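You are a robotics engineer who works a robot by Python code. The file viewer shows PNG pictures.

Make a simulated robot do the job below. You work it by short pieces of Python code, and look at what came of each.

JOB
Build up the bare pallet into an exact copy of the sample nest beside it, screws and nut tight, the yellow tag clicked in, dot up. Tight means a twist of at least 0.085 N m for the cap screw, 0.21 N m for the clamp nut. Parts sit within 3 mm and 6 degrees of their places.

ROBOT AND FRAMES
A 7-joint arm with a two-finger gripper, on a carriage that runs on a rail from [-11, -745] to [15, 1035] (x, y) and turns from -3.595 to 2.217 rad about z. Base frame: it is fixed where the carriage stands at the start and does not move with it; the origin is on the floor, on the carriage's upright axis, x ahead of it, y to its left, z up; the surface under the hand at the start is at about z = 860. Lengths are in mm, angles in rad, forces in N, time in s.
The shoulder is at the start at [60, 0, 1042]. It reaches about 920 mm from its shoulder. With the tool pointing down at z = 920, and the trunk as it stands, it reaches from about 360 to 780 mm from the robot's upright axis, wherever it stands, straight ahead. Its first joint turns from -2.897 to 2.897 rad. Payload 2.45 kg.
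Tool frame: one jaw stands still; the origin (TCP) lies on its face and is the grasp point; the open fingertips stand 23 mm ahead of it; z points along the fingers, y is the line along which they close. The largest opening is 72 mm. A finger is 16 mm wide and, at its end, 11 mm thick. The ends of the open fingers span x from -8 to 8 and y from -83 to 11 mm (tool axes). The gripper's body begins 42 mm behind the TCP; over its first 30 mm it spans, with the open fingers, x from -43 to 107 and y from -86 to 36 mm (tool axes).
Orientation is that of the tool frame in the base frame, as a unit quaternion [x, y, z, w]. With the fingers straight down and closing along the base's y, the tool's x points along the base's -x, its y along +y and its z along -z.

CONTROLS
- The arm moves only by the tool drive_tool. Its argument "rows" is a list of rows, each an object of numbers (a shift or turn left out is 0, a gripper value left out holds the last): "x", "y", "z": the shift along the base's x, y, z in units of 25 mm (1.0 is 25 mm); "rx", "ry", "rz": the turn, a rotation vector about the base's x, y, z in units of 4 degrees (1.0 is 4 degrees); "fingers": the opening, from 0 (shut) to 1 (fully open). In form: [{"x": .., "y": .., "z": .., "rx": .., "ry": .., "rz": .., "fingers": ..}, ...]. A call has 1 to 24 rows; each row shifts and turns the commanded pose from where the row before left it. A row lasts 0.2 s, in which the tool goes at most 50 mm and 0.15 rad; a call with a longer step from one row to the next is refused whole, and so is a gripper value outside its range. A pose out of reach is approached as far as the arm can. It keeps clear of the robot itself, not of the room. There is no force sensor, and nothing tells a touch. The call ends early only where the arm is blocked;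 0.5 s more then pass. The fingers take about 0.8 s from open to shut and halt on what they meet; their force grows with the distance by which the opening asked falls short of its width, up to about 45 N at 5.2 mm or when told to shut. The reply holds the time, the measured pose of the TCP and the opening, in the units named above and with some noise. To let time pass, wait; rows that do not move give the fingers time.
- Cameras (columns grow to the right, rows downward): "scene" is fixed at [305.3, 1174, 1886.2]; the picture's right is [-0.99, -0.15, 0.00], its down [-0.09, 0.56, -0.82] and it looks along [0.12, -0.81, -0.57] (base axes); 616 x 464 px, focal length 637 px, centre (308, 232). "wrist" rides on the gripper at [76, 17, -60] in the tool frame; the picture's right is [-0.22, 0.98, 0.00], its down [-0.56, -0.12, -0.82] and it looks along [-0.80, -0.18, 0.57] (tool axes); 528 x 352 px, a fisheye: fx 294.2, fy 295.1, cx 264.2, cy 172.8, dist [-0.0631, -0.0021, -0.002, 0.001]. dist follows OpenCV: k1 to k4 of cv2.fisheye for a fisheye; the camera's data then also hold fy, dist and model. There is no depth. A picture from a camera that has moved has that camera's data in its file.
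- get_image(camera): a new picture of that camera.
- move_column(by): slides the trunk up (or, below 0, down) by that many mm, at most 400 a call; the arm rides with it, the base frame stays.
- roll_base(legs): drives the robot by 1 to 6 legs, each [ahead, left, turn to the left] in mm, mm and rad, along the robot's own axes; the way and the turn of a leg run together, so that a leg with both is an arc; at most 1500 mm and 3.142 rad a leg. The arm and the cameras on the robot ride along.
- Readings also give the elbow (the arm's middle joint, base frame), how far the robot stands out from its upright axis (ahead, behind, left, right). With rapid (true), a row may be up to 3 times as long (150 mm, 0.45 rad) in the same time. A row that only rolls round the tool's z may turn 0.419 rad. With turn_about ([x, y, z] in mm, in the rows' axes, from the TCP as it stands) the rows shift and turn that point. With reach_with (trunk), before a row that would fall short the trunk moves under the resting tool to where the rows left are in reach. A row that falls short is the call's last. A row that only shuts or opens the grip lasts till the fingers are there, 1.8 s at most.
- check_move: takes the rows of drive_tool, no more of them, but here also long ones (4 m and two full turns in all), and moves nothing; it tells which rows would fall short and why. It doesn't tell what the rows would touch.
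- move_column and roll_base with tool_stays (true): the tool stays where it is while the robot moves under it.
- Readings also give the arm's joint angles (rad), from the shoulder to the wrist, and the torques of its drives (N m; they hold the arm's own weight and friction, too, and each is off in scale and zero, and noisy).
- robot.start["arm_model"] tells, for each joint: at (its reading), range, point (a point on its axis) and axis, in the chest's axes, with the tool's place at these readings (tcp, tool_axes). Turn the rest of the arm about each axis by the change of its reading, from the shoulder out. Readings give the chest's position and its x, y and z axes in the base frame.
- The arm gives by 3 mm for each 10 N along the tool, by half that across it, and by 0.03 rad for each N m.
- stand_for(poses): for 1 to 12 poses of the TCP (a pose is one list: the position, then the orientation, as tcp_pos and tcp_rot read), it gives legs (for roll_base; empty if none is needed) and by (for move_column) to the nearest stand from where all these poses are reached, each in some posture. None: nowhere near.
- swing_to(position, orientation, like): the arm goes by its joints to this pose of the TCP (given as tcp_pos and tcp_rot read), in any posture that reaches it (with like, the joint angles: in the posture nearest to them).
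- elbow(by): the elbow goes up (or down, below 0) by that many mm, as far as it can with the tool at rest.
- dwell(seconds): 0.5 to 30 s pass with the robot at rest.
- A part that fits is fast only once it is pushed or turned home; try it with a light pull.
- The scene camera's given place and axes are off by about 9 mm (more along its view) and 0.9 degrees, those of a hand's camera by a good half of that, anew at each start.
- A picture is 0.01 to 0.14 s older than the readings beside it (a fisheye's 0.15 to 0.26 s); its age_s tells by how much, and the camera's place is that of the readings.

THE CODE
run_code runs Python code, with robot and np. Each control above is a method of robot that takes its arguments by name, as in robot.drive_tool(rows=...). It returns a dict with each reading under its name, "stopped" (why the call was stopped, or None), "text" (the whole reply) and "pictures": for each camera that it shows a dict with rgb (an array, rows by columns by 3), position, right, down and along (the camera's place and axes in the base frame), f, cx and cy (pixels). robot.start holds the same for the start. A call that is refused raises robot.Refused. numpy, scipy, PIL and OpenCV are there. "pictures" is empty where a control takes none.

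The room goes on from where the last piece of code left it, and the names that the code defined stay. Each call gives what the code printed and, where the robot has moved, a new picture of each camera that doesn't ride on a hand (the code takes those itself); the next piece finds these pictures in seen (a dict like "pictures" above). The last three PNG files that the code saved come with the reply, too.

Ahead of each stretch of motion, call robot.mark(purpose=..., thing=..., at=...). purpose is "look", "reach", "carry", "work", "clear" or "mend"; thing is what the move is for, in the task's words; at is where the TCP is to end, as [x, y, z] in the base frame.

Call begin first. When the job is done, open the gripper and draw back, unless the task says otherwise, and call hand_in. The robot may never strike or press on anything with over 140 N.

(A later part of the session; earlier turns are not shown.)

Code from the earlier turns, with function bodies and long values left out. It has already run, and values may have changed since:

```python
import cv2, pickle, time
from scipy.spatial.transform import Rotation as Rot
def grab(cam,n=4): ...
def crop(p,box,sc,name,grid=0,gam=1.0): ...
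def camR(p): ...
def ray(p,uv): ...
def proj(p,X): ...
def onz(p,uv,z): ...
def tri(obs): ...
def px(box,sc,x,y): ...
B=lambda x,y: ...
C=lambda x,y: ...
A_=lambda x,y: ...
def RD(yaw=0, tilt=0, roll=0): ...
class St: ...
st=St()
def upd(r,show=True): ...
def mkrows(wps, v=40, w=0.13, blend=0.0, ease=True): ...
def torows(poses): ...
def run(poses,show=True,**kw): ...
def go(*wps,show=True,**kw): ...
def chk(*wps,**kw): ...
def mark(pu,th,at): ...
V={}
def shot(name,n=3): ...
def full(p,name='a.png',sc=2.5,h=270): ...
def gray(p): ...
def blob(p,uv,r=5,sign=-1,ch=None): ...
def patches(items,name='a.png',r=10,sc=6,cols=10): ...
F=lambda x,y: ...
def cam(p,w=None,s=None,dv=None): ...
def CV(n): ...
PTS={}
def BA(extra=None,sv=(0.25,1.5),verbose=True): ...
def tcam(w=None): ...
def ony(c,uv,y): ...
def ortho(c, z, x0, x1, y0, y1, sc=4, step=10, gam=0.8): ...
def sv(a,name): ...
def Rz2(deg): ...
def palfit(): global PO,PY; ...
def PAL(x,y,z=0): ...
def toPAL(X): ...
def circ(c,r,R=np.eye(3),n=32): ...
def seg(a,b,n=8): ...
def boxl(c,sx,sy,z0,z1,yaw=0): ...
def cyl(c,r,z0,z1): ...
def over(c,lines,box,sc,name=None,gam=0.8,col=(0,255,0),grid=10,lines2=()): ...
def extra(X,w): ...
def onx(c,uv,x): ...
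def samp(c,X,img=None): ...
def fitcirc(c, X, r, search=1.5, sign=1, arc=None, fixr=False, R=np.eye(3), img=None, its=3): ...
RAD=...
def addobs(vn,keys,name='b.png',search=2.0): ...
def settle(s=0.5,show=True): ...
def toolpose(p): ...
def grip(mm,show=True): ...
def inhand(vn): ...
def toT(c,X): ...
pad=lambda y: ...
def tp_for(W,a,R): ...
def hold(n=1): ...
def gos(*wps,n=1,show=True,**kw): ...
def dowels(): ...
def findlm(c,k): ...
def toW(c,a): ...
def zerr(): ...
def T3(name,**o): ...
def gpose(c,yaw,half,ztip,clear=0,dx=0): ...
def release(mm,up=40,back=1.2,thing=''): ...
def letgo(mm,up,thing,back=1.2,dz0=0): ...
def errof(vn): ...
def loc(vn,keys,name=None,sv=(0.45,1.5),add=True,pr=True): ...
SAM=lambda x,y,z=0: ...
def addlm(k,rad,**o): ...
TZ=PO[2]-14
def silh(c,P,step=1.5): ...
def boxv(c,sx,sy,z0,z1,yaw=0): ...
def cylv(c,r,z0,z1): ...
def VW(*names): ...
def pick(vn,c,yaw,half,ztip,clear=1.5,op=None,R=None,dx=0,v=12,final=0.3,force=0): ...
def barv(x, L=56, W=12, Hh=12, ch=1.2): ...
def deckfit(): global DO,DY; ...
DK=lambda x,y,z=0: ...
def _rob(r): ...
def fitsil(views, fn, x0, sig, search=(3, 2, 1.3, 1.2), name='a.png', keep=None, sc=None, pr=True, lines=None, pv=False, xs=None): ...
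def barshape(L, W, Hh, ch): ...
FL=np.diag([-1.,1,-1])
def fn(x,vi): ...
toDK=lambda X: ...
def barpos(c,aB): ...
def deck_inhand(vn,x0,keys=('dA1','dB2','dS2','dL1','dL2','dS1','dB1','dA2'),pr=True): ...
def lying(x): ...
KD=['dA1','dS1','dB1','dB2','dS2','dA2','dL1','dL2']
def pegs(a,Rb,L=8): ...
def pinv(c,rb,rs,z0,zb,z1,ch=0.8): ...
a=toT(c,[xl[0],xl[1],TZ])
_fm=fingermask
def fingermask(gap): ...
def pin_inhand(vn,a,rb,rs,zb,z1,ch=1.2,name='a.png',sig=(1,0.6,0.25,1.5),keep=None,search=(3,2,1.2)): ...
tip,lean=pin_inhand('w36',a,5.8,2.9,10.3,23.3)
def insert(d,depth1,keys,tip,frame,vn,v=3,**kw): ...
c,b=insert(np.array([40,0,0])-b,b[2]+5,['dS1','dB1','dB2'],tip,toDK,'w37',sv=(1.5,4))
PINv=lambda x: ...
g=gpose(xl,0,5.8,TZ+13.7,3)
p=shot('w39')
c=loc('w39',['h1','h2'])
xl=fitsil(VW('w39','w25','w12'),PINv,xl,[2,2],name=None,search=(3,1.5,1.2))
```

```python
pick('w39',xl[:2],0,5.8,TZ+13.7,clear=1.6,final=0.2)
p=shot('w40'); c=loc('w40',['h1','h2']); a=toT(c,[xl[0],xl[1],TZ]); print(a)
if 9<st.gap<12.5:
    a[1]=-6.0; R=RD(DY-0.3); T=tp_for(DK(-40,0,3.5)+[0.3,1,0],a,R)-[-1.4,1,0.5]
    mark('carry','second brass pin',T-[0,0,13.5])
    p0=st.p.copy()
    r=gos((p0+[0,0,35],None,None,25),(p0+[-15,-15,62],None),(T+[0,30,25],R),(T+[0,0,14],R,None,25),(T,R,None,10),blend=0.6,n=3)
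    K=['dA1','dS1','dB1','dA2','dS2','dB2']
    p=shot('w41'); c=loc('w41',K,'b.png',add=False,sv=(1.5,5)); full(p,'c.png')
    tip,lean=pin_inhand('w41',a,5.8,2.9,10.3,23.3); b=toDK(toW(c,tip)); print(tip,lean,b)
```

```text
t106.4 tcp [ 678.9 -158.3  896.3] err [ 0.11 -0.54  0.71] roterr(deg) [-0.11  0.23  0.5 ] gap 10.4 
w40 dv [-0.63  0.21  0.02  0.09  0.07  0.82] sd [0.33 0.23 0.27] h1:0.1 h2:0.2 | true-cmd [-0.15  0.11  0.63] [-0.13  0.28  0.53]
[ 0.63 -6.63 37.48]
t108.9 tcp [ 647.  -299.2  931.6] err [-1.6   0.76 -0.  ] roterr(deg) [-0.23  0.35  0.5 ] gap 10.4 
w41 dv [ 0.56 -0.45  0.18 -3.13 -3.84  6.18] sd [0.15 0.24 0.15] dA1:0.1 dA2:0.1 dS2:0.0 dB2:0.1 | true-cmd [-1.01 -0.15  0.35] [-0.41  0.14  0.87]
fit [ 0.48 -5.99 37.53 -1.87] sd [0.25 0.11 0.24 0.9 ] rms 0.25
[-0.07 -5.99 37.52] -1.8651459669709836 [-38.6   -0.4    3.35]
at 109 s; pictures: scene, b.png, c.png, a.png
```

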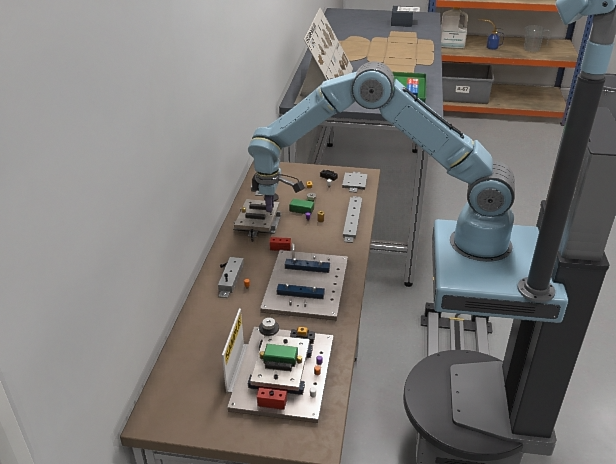

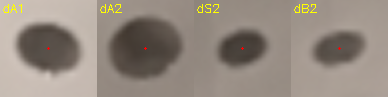

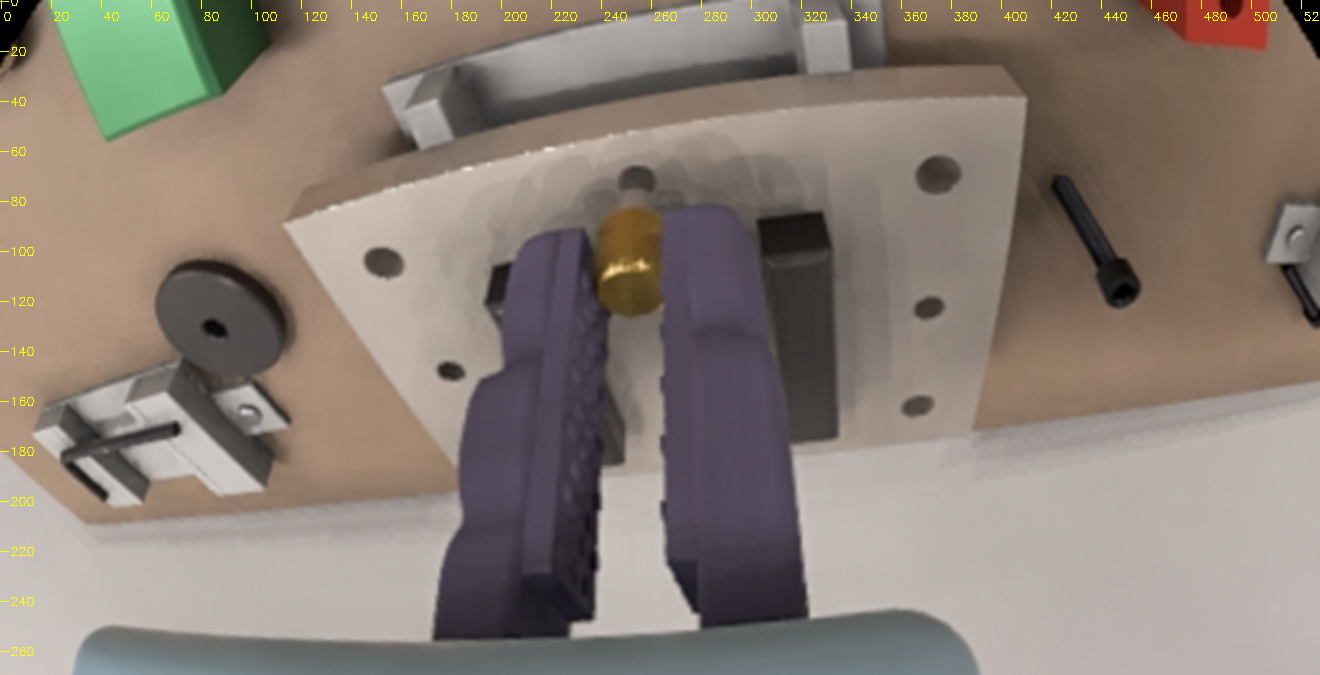

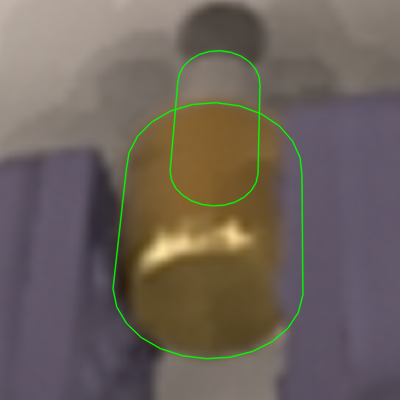

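```python
tip[0]=0.35; b=toDK(toW(c,tip))
c,b=insert(np.array([-40,0,0])-b,b[2]+5,K,tip,toDK,'w42',sv=(1.5,5))
if b[2]<-3:
    gos((st.p+[0,0,-(10.3+b[2])-0.6],None),v=4,n=2)
    p=shot('w43'); c=loc('w43',K,add=False,sv=(1.5,5)); print(toDK(toW(c,tip))); crop(p,(180,30,330,150),4,'b.png')
xg=fitsil(VW('w14','w10','w4','w0'),lambda x:barshape(x[3],x[4],x[5],2)@Rz2(x[2]).T+[x[0],x[1],TZ],[567,-386,-8,66,36,26],[4,4,4,2,2,2],search=(5,3,2,1.2))
```

```text
t110.4 tcp [ 646.8 -298.7  923.7] err [-0.82  0.86  0.45] roterr(deg) [-0.23  0.35  0.5 ] gap 10.4 
w42 dv [-0.22 -0.87  0.57 -3.86 -4.93  5.32] sd [0.13 0.22 0.14] dA1:0.1 dA2:0.1 dS2:0.1 dB2:0.1 | true-cmd [-1.14  0.3   1.04] [-0.43  0.12  0.82]
tip at [-40.14   0.42  -4.31]
t111.5 tcp [ 647.7 -299.   918.1] err [0.08 0.56 1.44] roterr(deg) [-0.23  0.35  0.5 ] gap 10.4 
w43 dv [-0.58 -0.77  0.26 -2.95 -4.14  6.96] sd [0.12 0.2  0.13] dA1:0.0 dA2:0.1 dS2:0.1 dB2:0.1 | true-cmd [-0.85 -0.38  1.64] [-0.37  0.1   0.88]
[-39.82  -0.21 -10.31]
fit [ 570.22 -388.48   -8.98   66.31   35.36   25.38] sd [0.11 0.14 0.2  0.24 0.21 0.12] rms 0.20
at 112 s; pictures: scene, b.png, a.png
```

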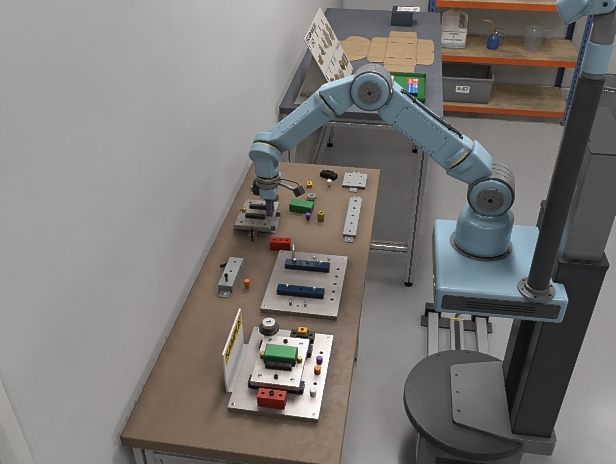

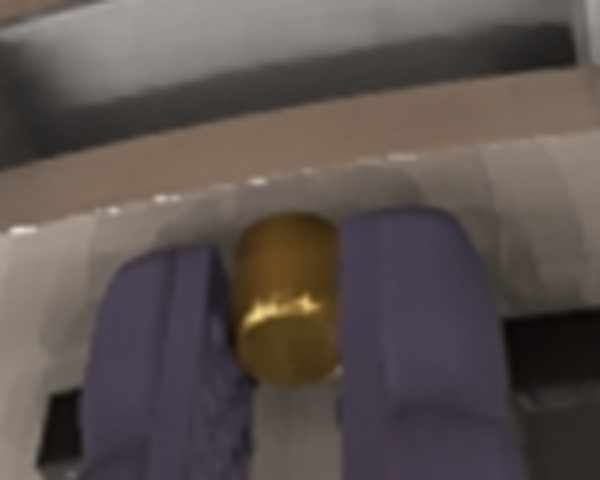

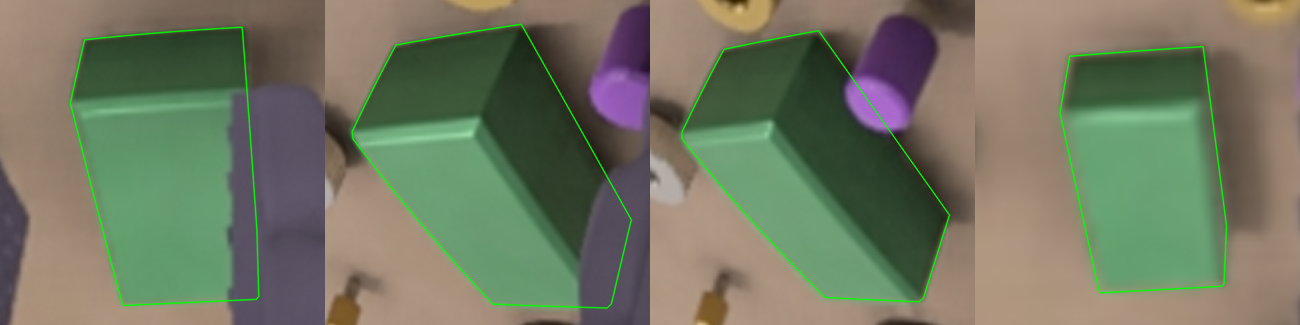

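```python
letgo(19,32,'second brass pin',dz0=1)
g=gpose(xg,xg[2],17.9,TZ+15.7,3)
mark('reach','green block',g)
r=gos((g+[15,15,52],RD(xg[2]-0.3),44/72),(g+[1.2,-0.5,21],None,45/72,15),blend=0.7,n=3)
p=shot('w44'); full(p,'b.png'); c=loc('w44',['washer'])
GS=barshape(66.2,35.6,25.6,2)
xg=fitsil(VW('w44'),lambda x:GS@Rz2(x[2]).T+[x[0],x[1],TZ],xg[:3],[2,2,2],search=(4,2,1.2),name=None); print(toT(c,[xg[0],xg[1],TZ]))
```

```text
t113.2 tcp [ 646.9 -297.5  951.5] err [-0.75  0.86  1.84] roterr(deg) [-0.23  0.35  0.5 ] gap 19.3 
t115.1 tcp [ 573.4 -366.2  919.7] err [-1.37  1.55  1.24] roterr(deg) [-0.12 -0.1   0.22] gap 44.5 
w44 dv [-0.27 -0.26 -0.16 -0.02  0.32 -0.48] sd [0.4  0.3  0.31] washer:0.1 | true-cmd [-1.67  0.7   1.35] [-0.12 -0.03  0.19]
fit [ 569.45 -388.23   -9.  ] sd [0.08 0.07 0.19] rms 0.21
[  0.31 -21.37  61.1 ]
at 115 s; pictures: scene, b.png
```

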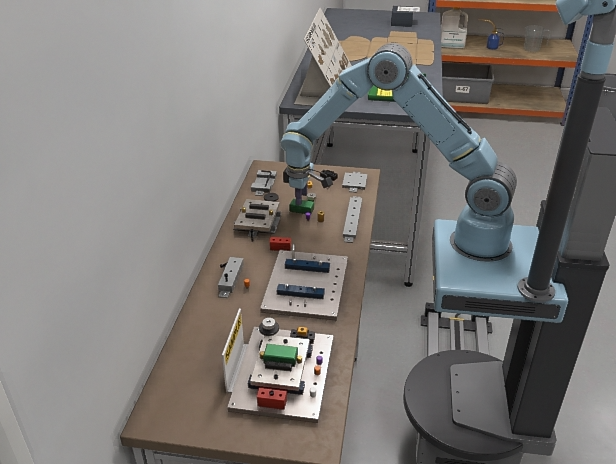

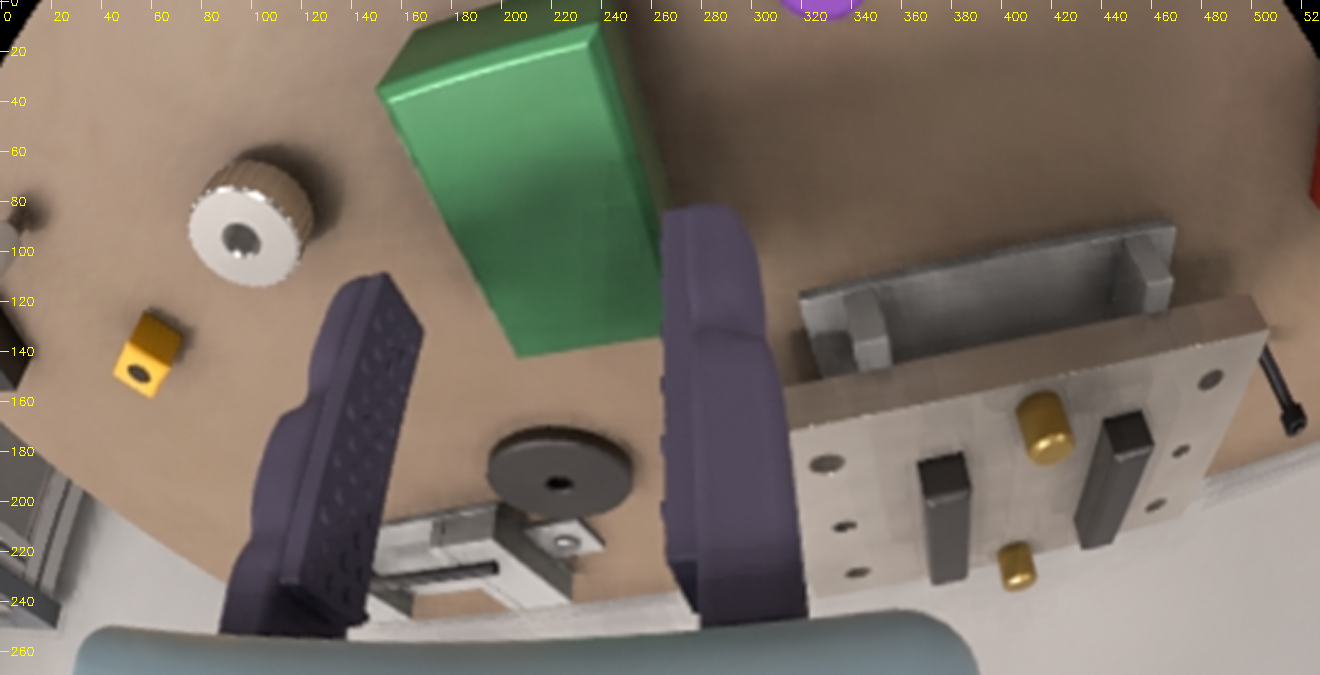

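```python
pick('w44',xg[:2],xg[2],17.9,TZ+15.7,clear=1.6,final=0.3)
p=shot('w45'); c=loc('w45',['washer']); a=toT(c,[xg[0],xg[1],TZ]); print(a); tauG0=st.tau.copy()
if 33<st.gap<37:
    a[1]=-18.2; R=RD(DY-0.8); T=tp_for(DK(0,0,17)+[0.3,0.7,0],a,R)-[-1.3,0.7,0.5]
    mark('carry','green block',T-[0,0,17])
    p0=st.p.copy()
    r=gos((p0+[0,0,35],None,None,25),(p0+[20,10,66],None),(T+[-15,-10,18],R),(T+[0,0,8],R,None,20),(T,R,None,8),blend=0.6,n=3)
    p=shot('w46'); c=loc('w46',K,'b.png',add=False,sv=(1.5,5)); full(p,'c.png')
    hg=lambda x:Rot.from_euler('zy',[x[3],x[4]],degrees=True).apply(GS@FL)+x[:3]
    xb=fitsil([(inhand('w46'),-1)],hg,[a[0],-18.2,a[2],0,0],[1,1,0.3,1,0.3],sc=400)
    print([toDK(toW(c,xb[:3]+Rot.from_euler('z',xb[3],degrees=True).apply([s,0,0]))) for s in(33,0,-33)])
```

```text
t117.6 tcp [ 574.1 -371.3  897.1] err [ 0.03 -0.94  0.99] roterr(deg) [ 0.11 -0.01  0.65] gap 34.9 
w45 dv [-0.17 -0.08 -0.24  0.15  0.31 -0.21] sd [0.39 0.28 0.28] washer:0.0 | true-cmd [-0.87 -1.24  1.01] [-0.03 -0.07  0.64]
[  1.3  -16.99  38.36]
t119.9 tcp [ 688.6 -288.7  946.5] err [-1.   -0.2   0.51] roterr(deg) [0.12 0.23 0.09] gap 34.9 
w46 dv [-0.64 -0.17  1.   -2.53 -2.79  8.45] sd [0.26 0.27 0.16] dA1:0.0 dS1:0.1 dS2:0.2 dB2:0.2 | true-cmd [-1.16 -0.05  1.92] [-0.09  0.08  0.51]
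fit [  0.8  -18.22  38.05  -0.29  -0.24] sd [0.14 0.12 0.16 0.19 0.22] rms 0.22
[array([-31.95,  -0.14,  18.81]), array([ 1.05, -0.14, 18.76]), array([34.05, -0.14, 18.72])]
at 120 s; pictures: scene, b.png, c.png, a.png
```

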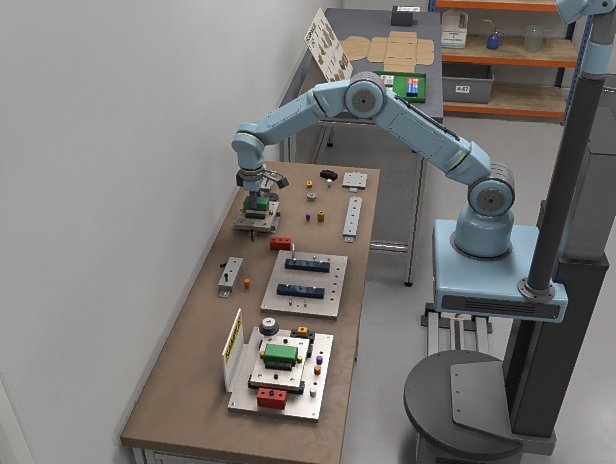

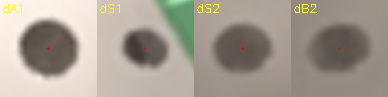

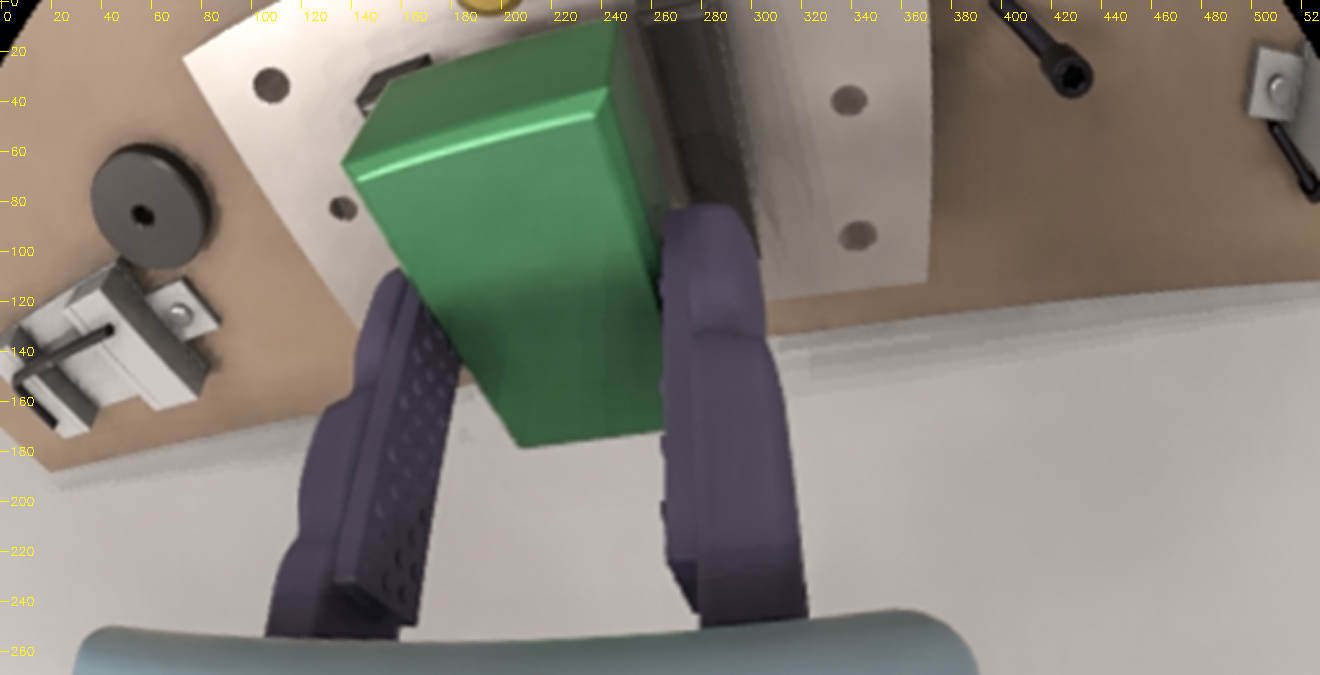

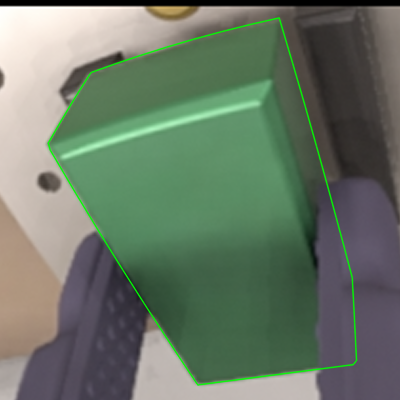

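```python
aG=xb[:3].copy()
c,b=insert([-0.95,0.1],11,K,aG,toDK,'w47',v=4,sv=(1.5,6))
if b[2]<9.5:
    gos((st.p+[0,0,-b[2]-0.6],None),v=4,n=2)
    p=shot('w48'); c=loc('w48',K,add=False,sv=(1.5,6)); print(toDK(toW(c,aG))); full(p)
```

```text
t121.4 tcp [ 688.5 -286.8  937.1] err [-0.15  1.6   2.11] roterr(deg) [0.12 0.23 0.09] gap 34.9 
w47 dv [-0.74 -0.28  0.24 -2.04 -3.1   9.8 ] sd [0.22 0.24 0.15] dA1:0.1 dS1:0.1 dS2:0.1 dB2:0.1 | true-cmd [-0.78  0.76  2.25] [-0.05  0.03  0.59]
tip at [0.52 0.79 8.07]
t122.7 tcp [ 686.8 -286.9  928.9] err [-1.85  1.5   2.59] roterr(deg) [-0.   -0.11  0.09] gap 34.9 
w48 dv [ 0.17 -0.49  0.25 -3.45 -2.4   8.  ] sd [0.19 0.21 0.14] dA1:0.1 dS1:0.1 dS2:0.1 dB2:0.1 | true-cmd [-1.31  0.79  2.93] [-0.24 -0.19  0.52]
[0.12 0.68 0.14]
at 123 s; pictures: scene, a.png
```

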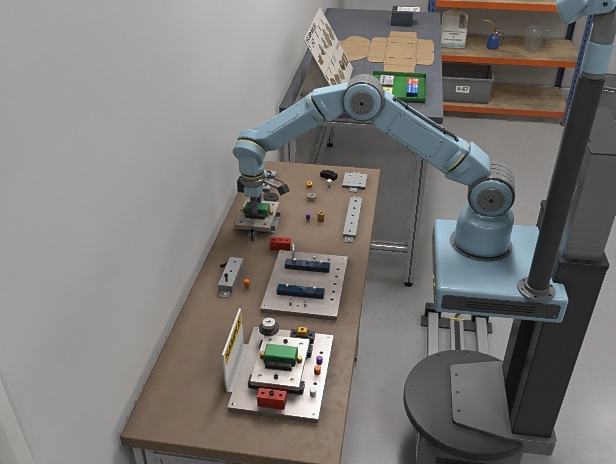

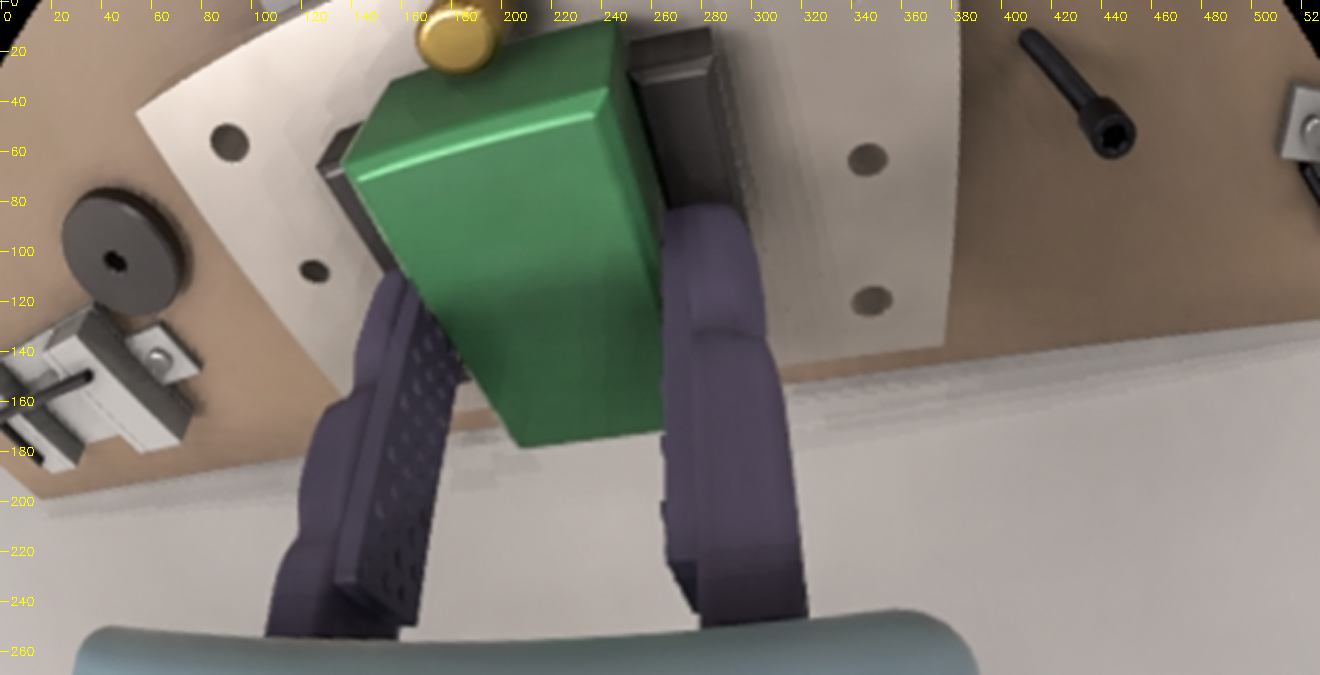

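```python
c=CV('w48'); cur=toDK(c['Tp']); print(cur)
p0=st.p.copy(); dy=33.2-cur[1]
mark('reach','deck, by its two bars',p0+[-cur[0],dy,-11])
ps=[(p0+[0,0.4,1.5],st.R,42/72),(p0+[0,3,4],st.R,52/72),(p0+[0,8,5],st.R,62/72),(p0+[0.3,dy-1,5],st.R,69/72),(p0+[0.3,dy,4],st.R,69/72),(p0+[0.3,dy,0],st.R,69/72),(p0+[0.3,dy,-4],st.R,69/72),(p0+[0.3,dy,-8],st.R,69/72)]
run(ps+[ps[-1]]*3)
p=shot('w49'); c=loc('w49',K,add=False,sv=(1.5,6)); print(toDK(c['Tp'])); full(p)
```

```text
[ 0.88 19.05 38.12]
t125.0 tcp [ 688.2 -273.   920.3] err [-0.75  1.25  1.99] roterr(deg) [-0.12 -0.11  0.54] gap 68.6 
w49 dv [-0.65 -0.68  0.11 -0.89 -4.41  8.13] sd [0.2  0.17 0.2 ] dA1:0.0 dS2:0.1 dB2:0.1 | true-cmd [-1.13  0.55  1.78] [-0.2  -0.32  0.99]
[ 1.11 32.97 28.96]
at 125 s; pictures: scene, a.png
```

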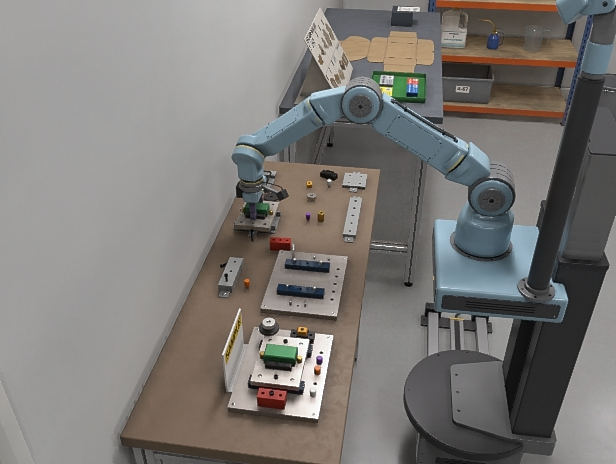

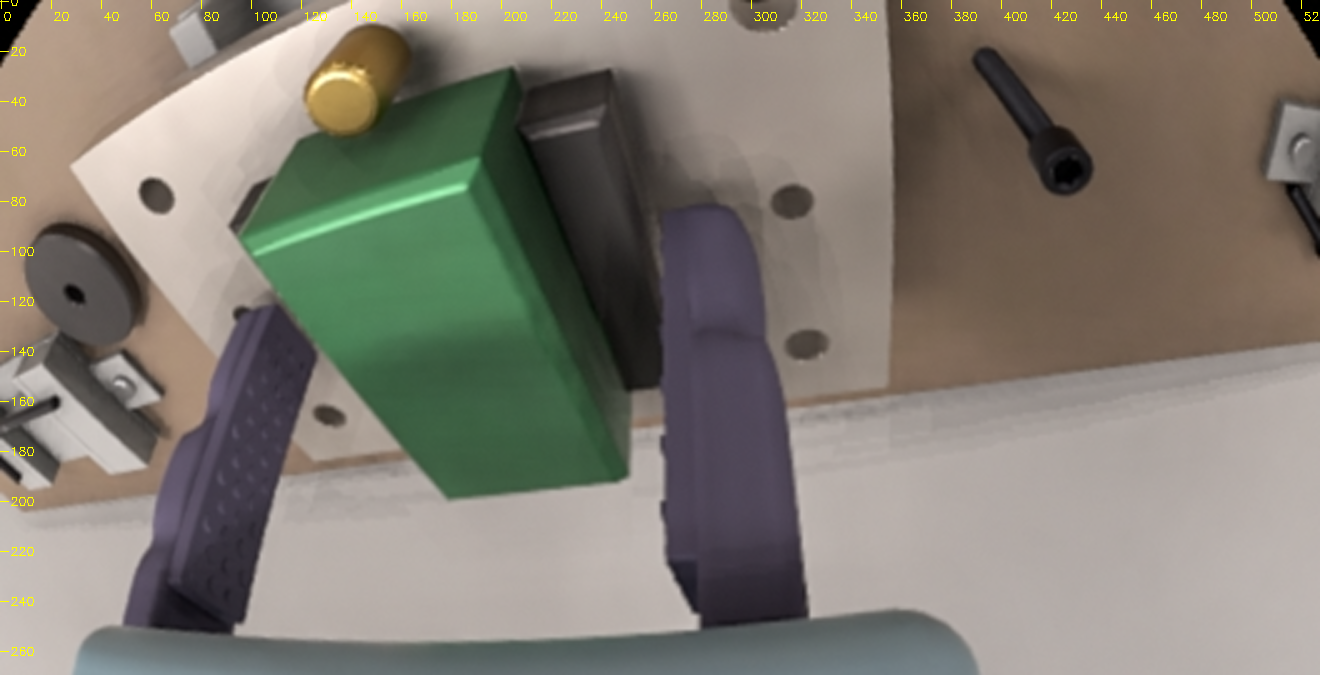

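```python
p1=st.p+[-1.0,-1.0,-3.5]; p2=p1+[0,-1.0,0]; R=Rot.from_euler('z',-0.5,degrees=True)*st.R
run([(p1,R,st.f),(p2,R,64.5/72),(p2,R,61/72),(p2,R,61/72),(p2,R,57.5/72),(p2,R,57.5/72),(p2,R,57.5/72),(p2,R,57.5/72)])
tau0=st.tau.copy(); print(tau0)
p=shot('w50'); xd=deck_inhand('w50',[0,-30.8,25.5,0,0,0],keys=('dA1','dB2','dS2','dS1','dA2')); full(p)
```

```text
t126.9 tcp [ 685.9 -274.7  915.4] err [-2.05  1.55  0.59] roterr(deg) [-0.   -0.11  0.59] gap 59.6 
[ -0.41 -26.15   1.51  -7.65  -0.01   0.21   0.  ]
deck in hand [ -0.22 -30.57  24.87   0.05  -0.06  -0.2 ] ['dA1', 'dB2', 'dS2'] max res 0.00
at 127 s; pictures: scene, a.png
```

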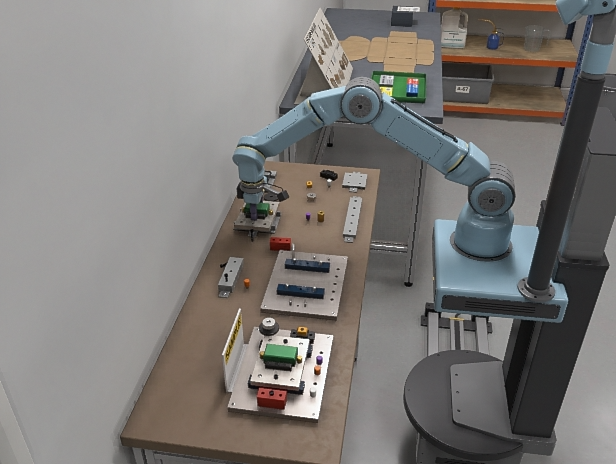

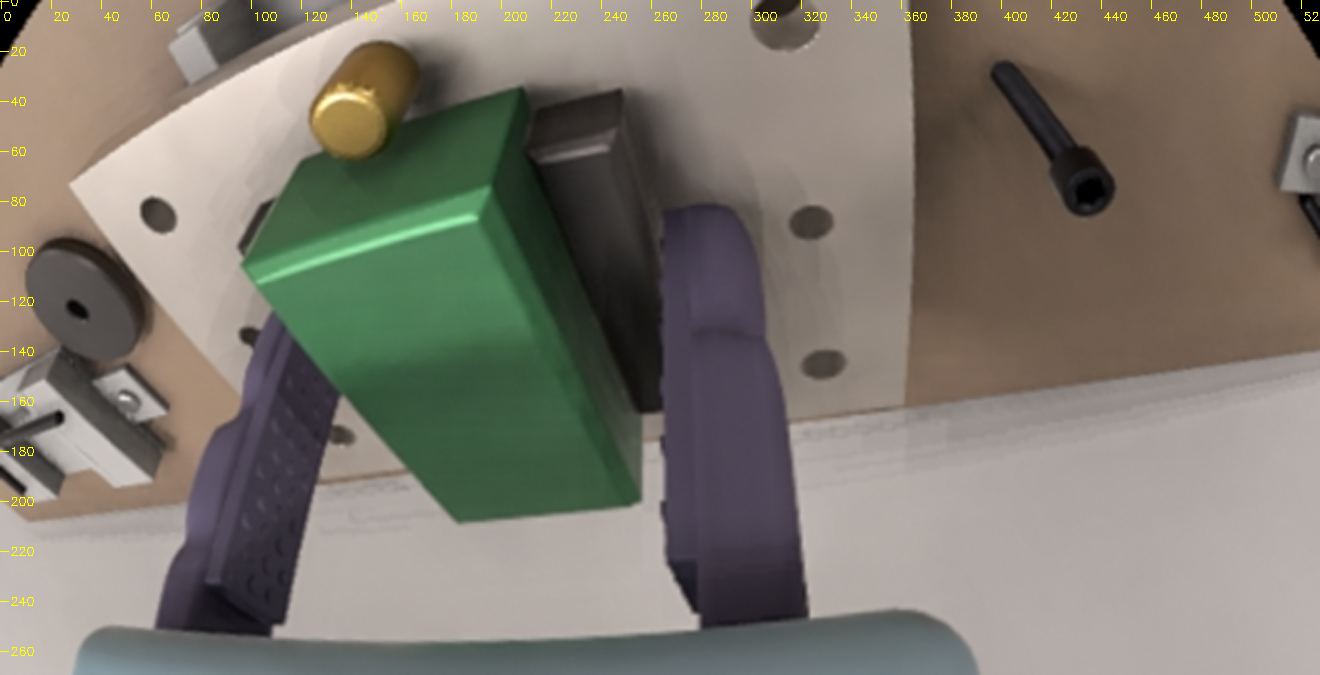

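```python
run([(st.p,st.R,54.4/72)]*3)
p=shot('w51'); KK=('dA1','dB2','dS2','dS1','dA2'); xd=deck_inhand('w51',xd,keys=KK)
if st.gap>57.5 and xd[2]<26:
    mark('carry','deck, by its two bars',PAL(0,31,28+25))
    r=gos((st.p+[0,0,6],None),v=2,n=3); print(st.tau)
    p=shot('w52'); xd=deck_inhand('w52',xd,keys=KK)
full(p)
```

```text
t132.5 tcp [ 685.9 -274.9  915.5] err [-2.05  1.35  0.69] roterr(deg) [-0.   -0.11  0.59] gap 58.8 
deck in hand [ -0.24 -30.24  24.91   0.12  -0.03  -0.12] ['dA1', 'dB2', 'dS2'] max res 0.00
t134.0 tcp [ 686.7 -275.4  919.5] err [-1.25  0.85 -1.31] roterr(deg) [ 0.22 -0.23  0.59] gap 58.8 
[  0.56 -31.54   1.8  -10.52  -0.27   0.     0.04]
deck in hand [ -0.25 -30.21  25.21   0.28  -0.07  -0.11] ['dA1', 'dB2', 'dS2'] max res 0.00
at 134 s; pictures: scene, a.png
```

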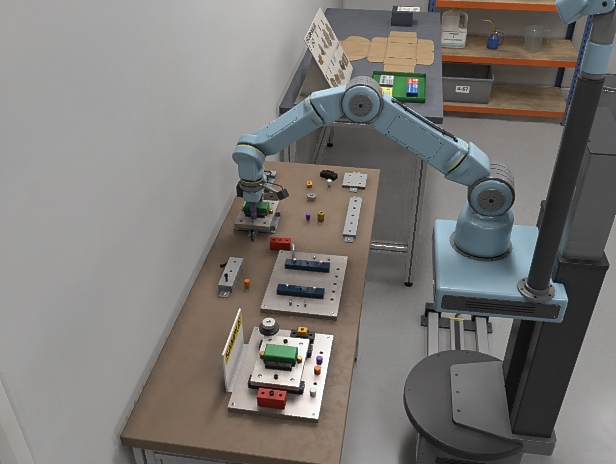

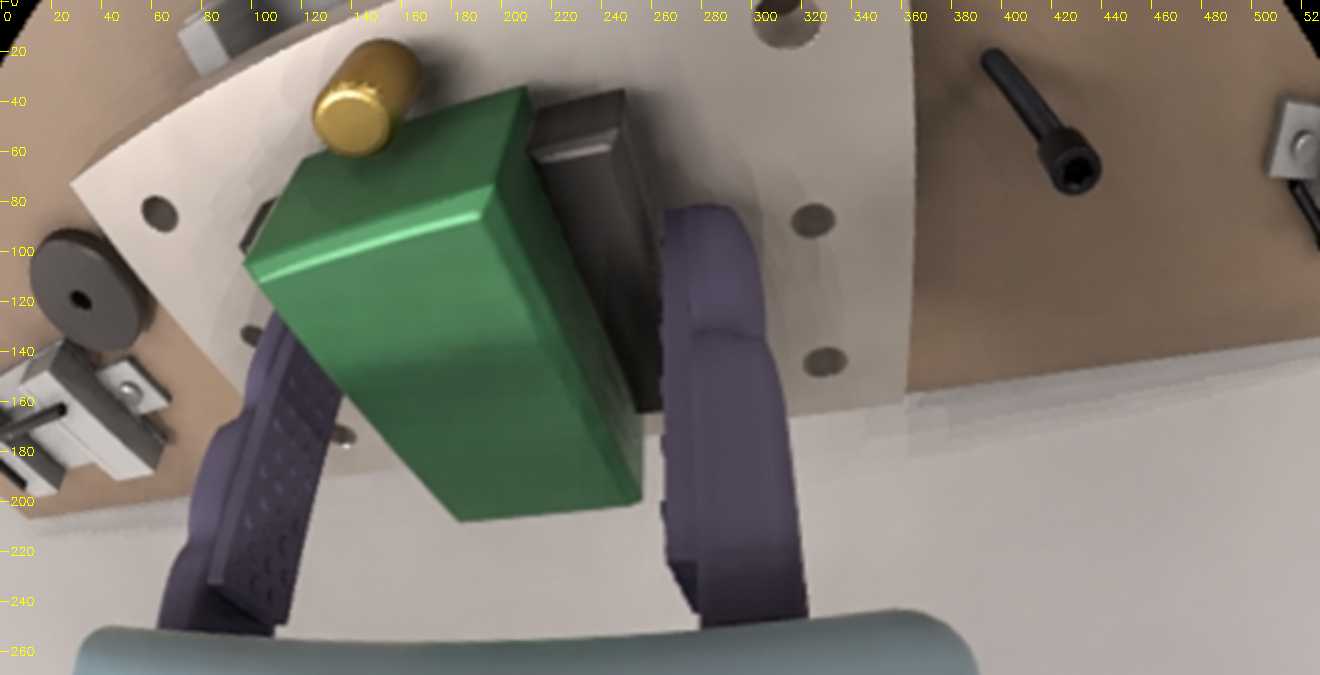

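```python
r=gos((st.p+[0,0,14],None),v=5,n=2); print(st.tau)
p=shot('w53',2); xd=deck_inhand('w53',xd,keys=KK)
time.sleep(2.0)
p=shot('w54',2); xd=deck_inhand('w54',xd,keys=KK)
```

```text
t135.3 tcp [ 687.4 -274.9  932.4] err [-0.55  1.35 -2.41] roterr(deg) [ 0.22 -0.23  0.59] gap 58.8 
[  0.25 -30.4    1.67 -10.33  -0.21  -0.08   0.07]
deck in hand [ -0.22 -30.21  25.46   0.29  -0.18  -0.16] ['dA1', 'dB2', 'dS2'] max res 0.00
deck in hand [ -0.23 -30.2   25.47   0.33  -0.18  -0.13] ['dA1', 'dB2', 'dS2'] max res 0.00
at 135 s; pictures: scene
```

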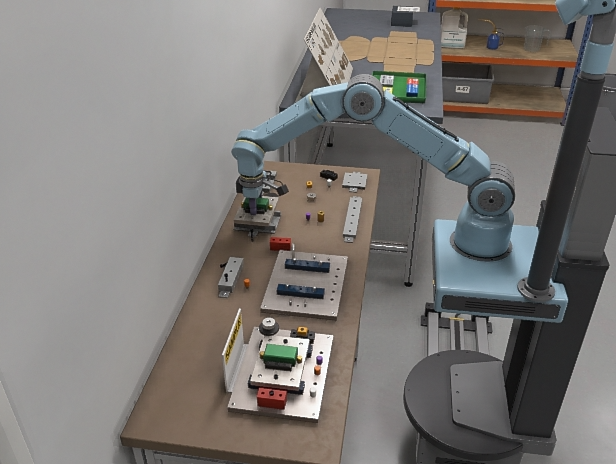

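```python
R=RD(PY-0.3); T=tp_for(PAL(0,0,28+16),xd[:3]+[0,0,0.6],R)-[-1.0,1.2,-1.5]
print(T); p0=st.p.copy()
r=gos((p0+[0,0,22],None,None,12),(p0+[-20,28,36],None,None,22),([T[0]+15,T[1]-25,971],R,None,36),([T[0],T[1],967],R,None,20),(T,R,None,10),blend=0.8,n=3)
p=shot('w55',2); xd=deck_inhand('w55',xd,keys=KK)
c=loc('w55',['th3','c11','h1','h2','s10','Reda','Redm','Redb'],'b.png',add=False,sv=(0.8,3)); full(p)
def dholes(c,xd): return [toPAL(toW(c,xd[:3]+Rot.from_rotvec(np.radians(xd[3:])).apply([-a,b,12]))) for a,b in((-34,-52),(34,-52),(-34,52),(34,52))]
print(dholes(c,xd))
```

```text
[512.09 -14.49 944.33]
t139.2 tcp [511.2 -13.2 942.9] err [-0.89  1.29 -1.43] roterr(deg) [0.35 0.34 0.29] gap 58.8 
deck in hand [ -0.23 -30.27  26.45   0.14   0.06  -0.19] ['dA1', 'dB2', 'dS2'] max res 0.00
w55 dv [-0.68 -0.52  0.19 -0.01 -0.15 -0.21] sd [0.18 0.25 0.43] th3:0.0 c11:0.2 h1:0.1 s10:0.1 | true-cmd [-0.67  0.43 -0.59] [0.38 0.19 0.27]
[array([-33.51, -52.7 ,  32.28]), array([ 34.49, -52.51,  31.97]), array([-33.8,  51.3,  32.7]), array([34.19, 51.49, 32.4 ])]
at 139 s; pictures: scene, b.png, a.png
```

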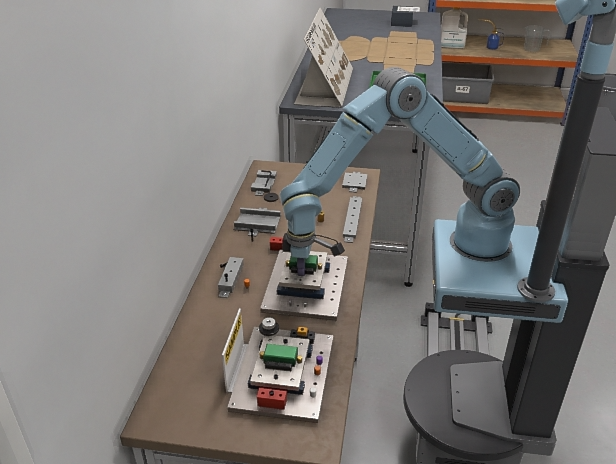

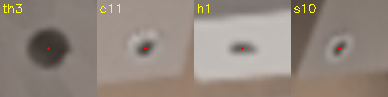

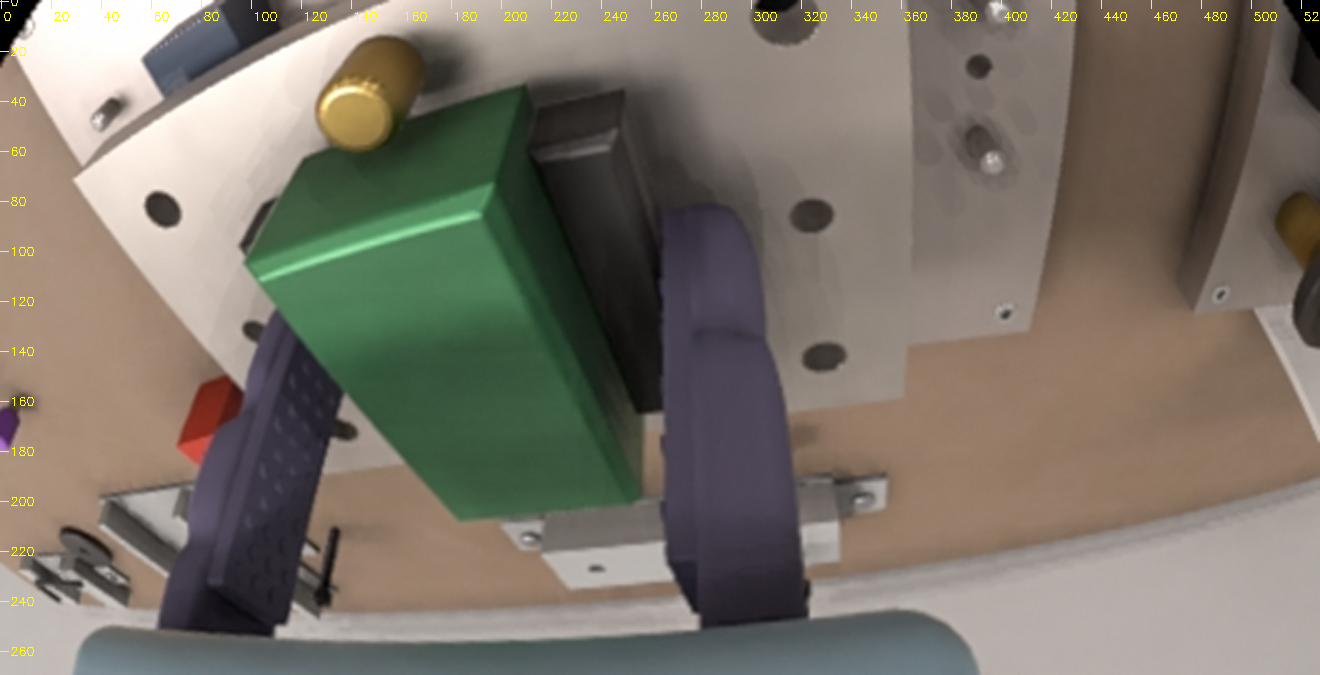

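```python
R=Rot.from_rotvec(np.radians([-0.2,-0.2,-0.15]))*st.R
d=np.array([-0.45,0.6,0])
r=gos((st.p+d+[0,0,-3],R,None,4),(st.p+d+[0,0,-12],R),v=4,n=3)
p=shot('w56',2); xd=deck_inhand('w56',xd,keys=KK); c=loc('w56',['th3','c11','h1','h2','s10'],add=False,sv=(0.8,3)); D=np.array(dholes(c,xd)); print(D)
if D[:,2].max()<23.5:
    r=gos((st.p+[0,0,16-D[:,2].mean()-5],None),v=4,n=3); print(st.tau)
    p=shot('w57',2); xd=deck_inhand('w57',xd,keys=KK); c=loc('w57',['th3','c11','h1','h2','s10'],add=False,sv=(0.8,3)); D=np.array(dholes(c,xd)); print(D)
full(p)
```

```text
t140.9 tcp [510.8 -12.6 932. ] err [-0.84  1.29 -0.33] roterr(deg) [0.43 0.2  0.44] gap 58.8 
deck in hand [ -0.28 -30.22  26.88   0.52   0.02  -0.11] ['dA1', 'dB2', 'dS2'] max res 0.00
w56 dv [ 0.1  -0.49 -0.11  0.2   0.32 -0.23] sd [0.18 0.23 0.41] th3:0.0 c11:0.2 h1:0.0 s10:0.1 | true-cmd [-0.43  0.94 -0.22] [0.37 0.31 0.35]
[[-33.79 -51.68  20.78]
 [ 34.21 -51.68  20.63]
 [-33.81  52.32  20.14]
 [ 34.19  52.32  19.99]]
t142.4 tcp [511.  -13.9 926.8] err [-0.64 -0.01  3.86] roterr(deg) [-0.26 -0.02  0.21] gap 58.8 
[  0.02 -19.98   1.32  -6.35  -0.04  -0.27  -0.15]
deck in hand [ -0.14 -30.27  26.5   -0.6    0.31  -0.25] ['dA1', 'dB2', 'dS2'] max res 0.00
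w57 dv [ 0.19  0.27  0.34  0.47 -0.28  0.5 ] sd [0.31 0.24 0.53] th3:0.0 c11:0.0 s10:0.1 | true-cmd [-0.41  0.79  4.17] [-0.28  0.08  0.28]
[[-33.77 -52.13  16.12]
 [ 34.23 -52.03  15.9 ]
 [-33.93  51.87  16.32]
 [ 34.07  51.97  16.11]]
at 142 s; pictures: scene, a.png
```

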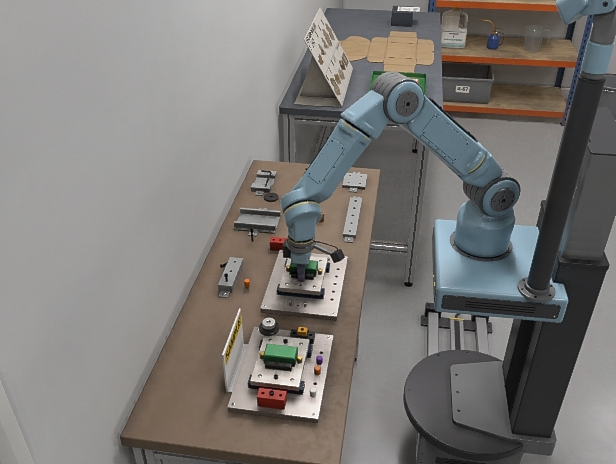

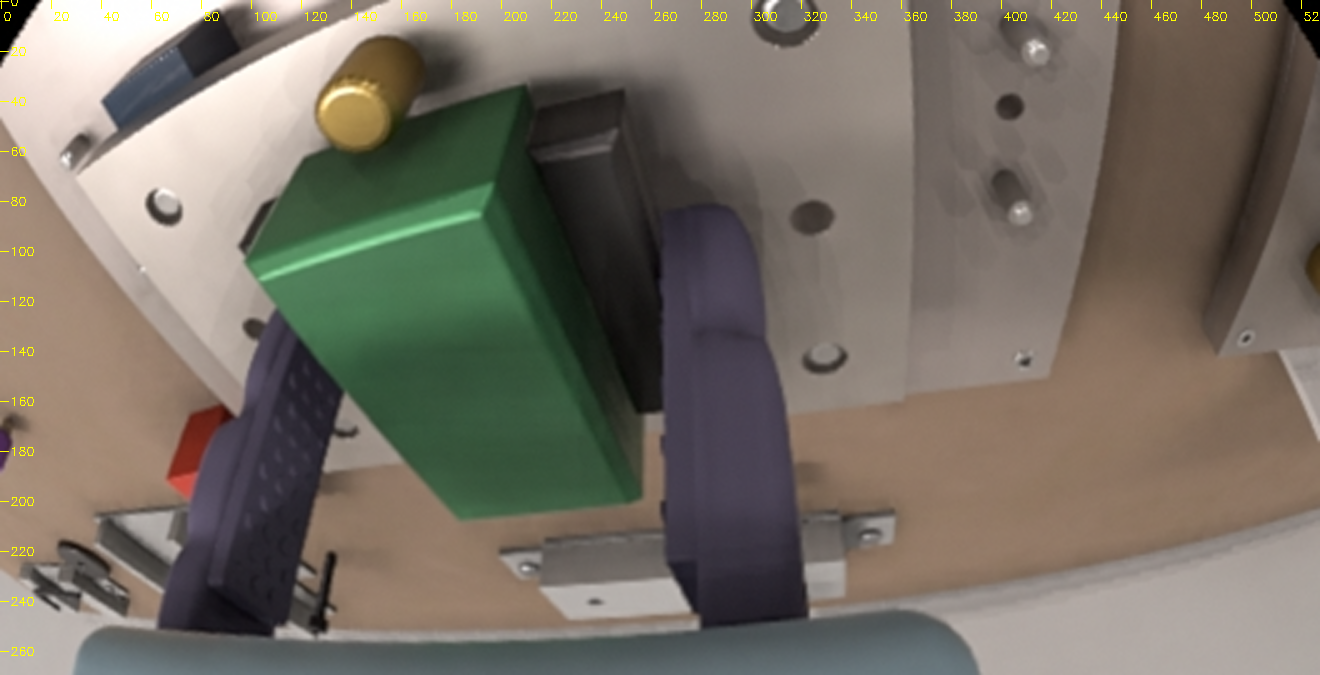

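```python
letgo(68,45,'deck',back=1.5,dz0=3.5)
p=shot('w58'); 
for k,m,rr in [('DS2',(0,52.05),3.35),('DS1',(0,-52.05),3.35)]: PTS[k]=PAL(*m,28); RAD[k]=rr
c=loc('w58',['th3','c11','h1','h2','s10','DS1','DS2'])
z0=PO[2]; zd=z0+28
def model_now():
    L=boxl(PAL(0,0),100,136,z0+16,zd,PY)+boxl(PAL(0,0),66,35.6,zd,zd+25.6,PY)
    for s in(-1,1): L+=boxl(PAL(0,24.6*s),55.5,12,zd,zd+12,PY)+cyl(PAL(40*s,0),5.8,zd,zd+13)
    return L
over(c,model_now(),(40,0,400,170),3.6,'a.png',grid=20)
cR=(PTS['Reda']+PTS['Redb'])/2; d=PTS['Redb']-PTS['Reda']; yR=np.degrees(np.arctan2(d[1],d[0])); print(cR,yR)
g=gpose(cR,yR,12,TZ+19+1.7,2.5)
mark('reach','red block',g)
r=gos((g+[-10,25,65],RD(yR-0.3),36/72),(g+[1,-0.7,18],None,32/72,15),blend=0.6,n=3)
p=shot('w59'); full(p,'b.png'); c=loc('w59',['Reda','Redm','Redb','h1','h2'],sv=(0.8,2))
```

```text
t144.0 tcp [511.2 -12.2 973. ] err [-0.47  0.19  1.56] roterr(deg) [-0.26 -0.02  0.21] gap 67.8 
w58 dv [-0.88 -0.18 -5.08  0.11 -0.59  0.38] sd [0.14 0.12 0.16] th3:0.2 c11:0.1 h1:0.1 s10:0.2 DS1:0.1 DS2:0.2 | true-cmd [-1.3  -0.04 -3.4 ] [-0.29  0.03  0.19]
[ 598.   -190.3   886.98] 3.0138080422809175
t146.5 tcp [ 596.9 -175.2  920.1] err [-1.3   0.73 -0.36] roterr(deg) [0.23 0.12 0.26] gap 31.6 
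w59 dv [-0.64 -0.47  0.07 -0.06 -0.29 -0.28] sd [0.17 0.11 0.26] Reda:0.2 Redm:0.0 Redb:0.3 h1:0.1 h2:0.1 | true-cmd [-1.8   0.61 -0.02] [0.17 0.16 0.23]
at 147 s; pictures: scene, a.png, b.png
```

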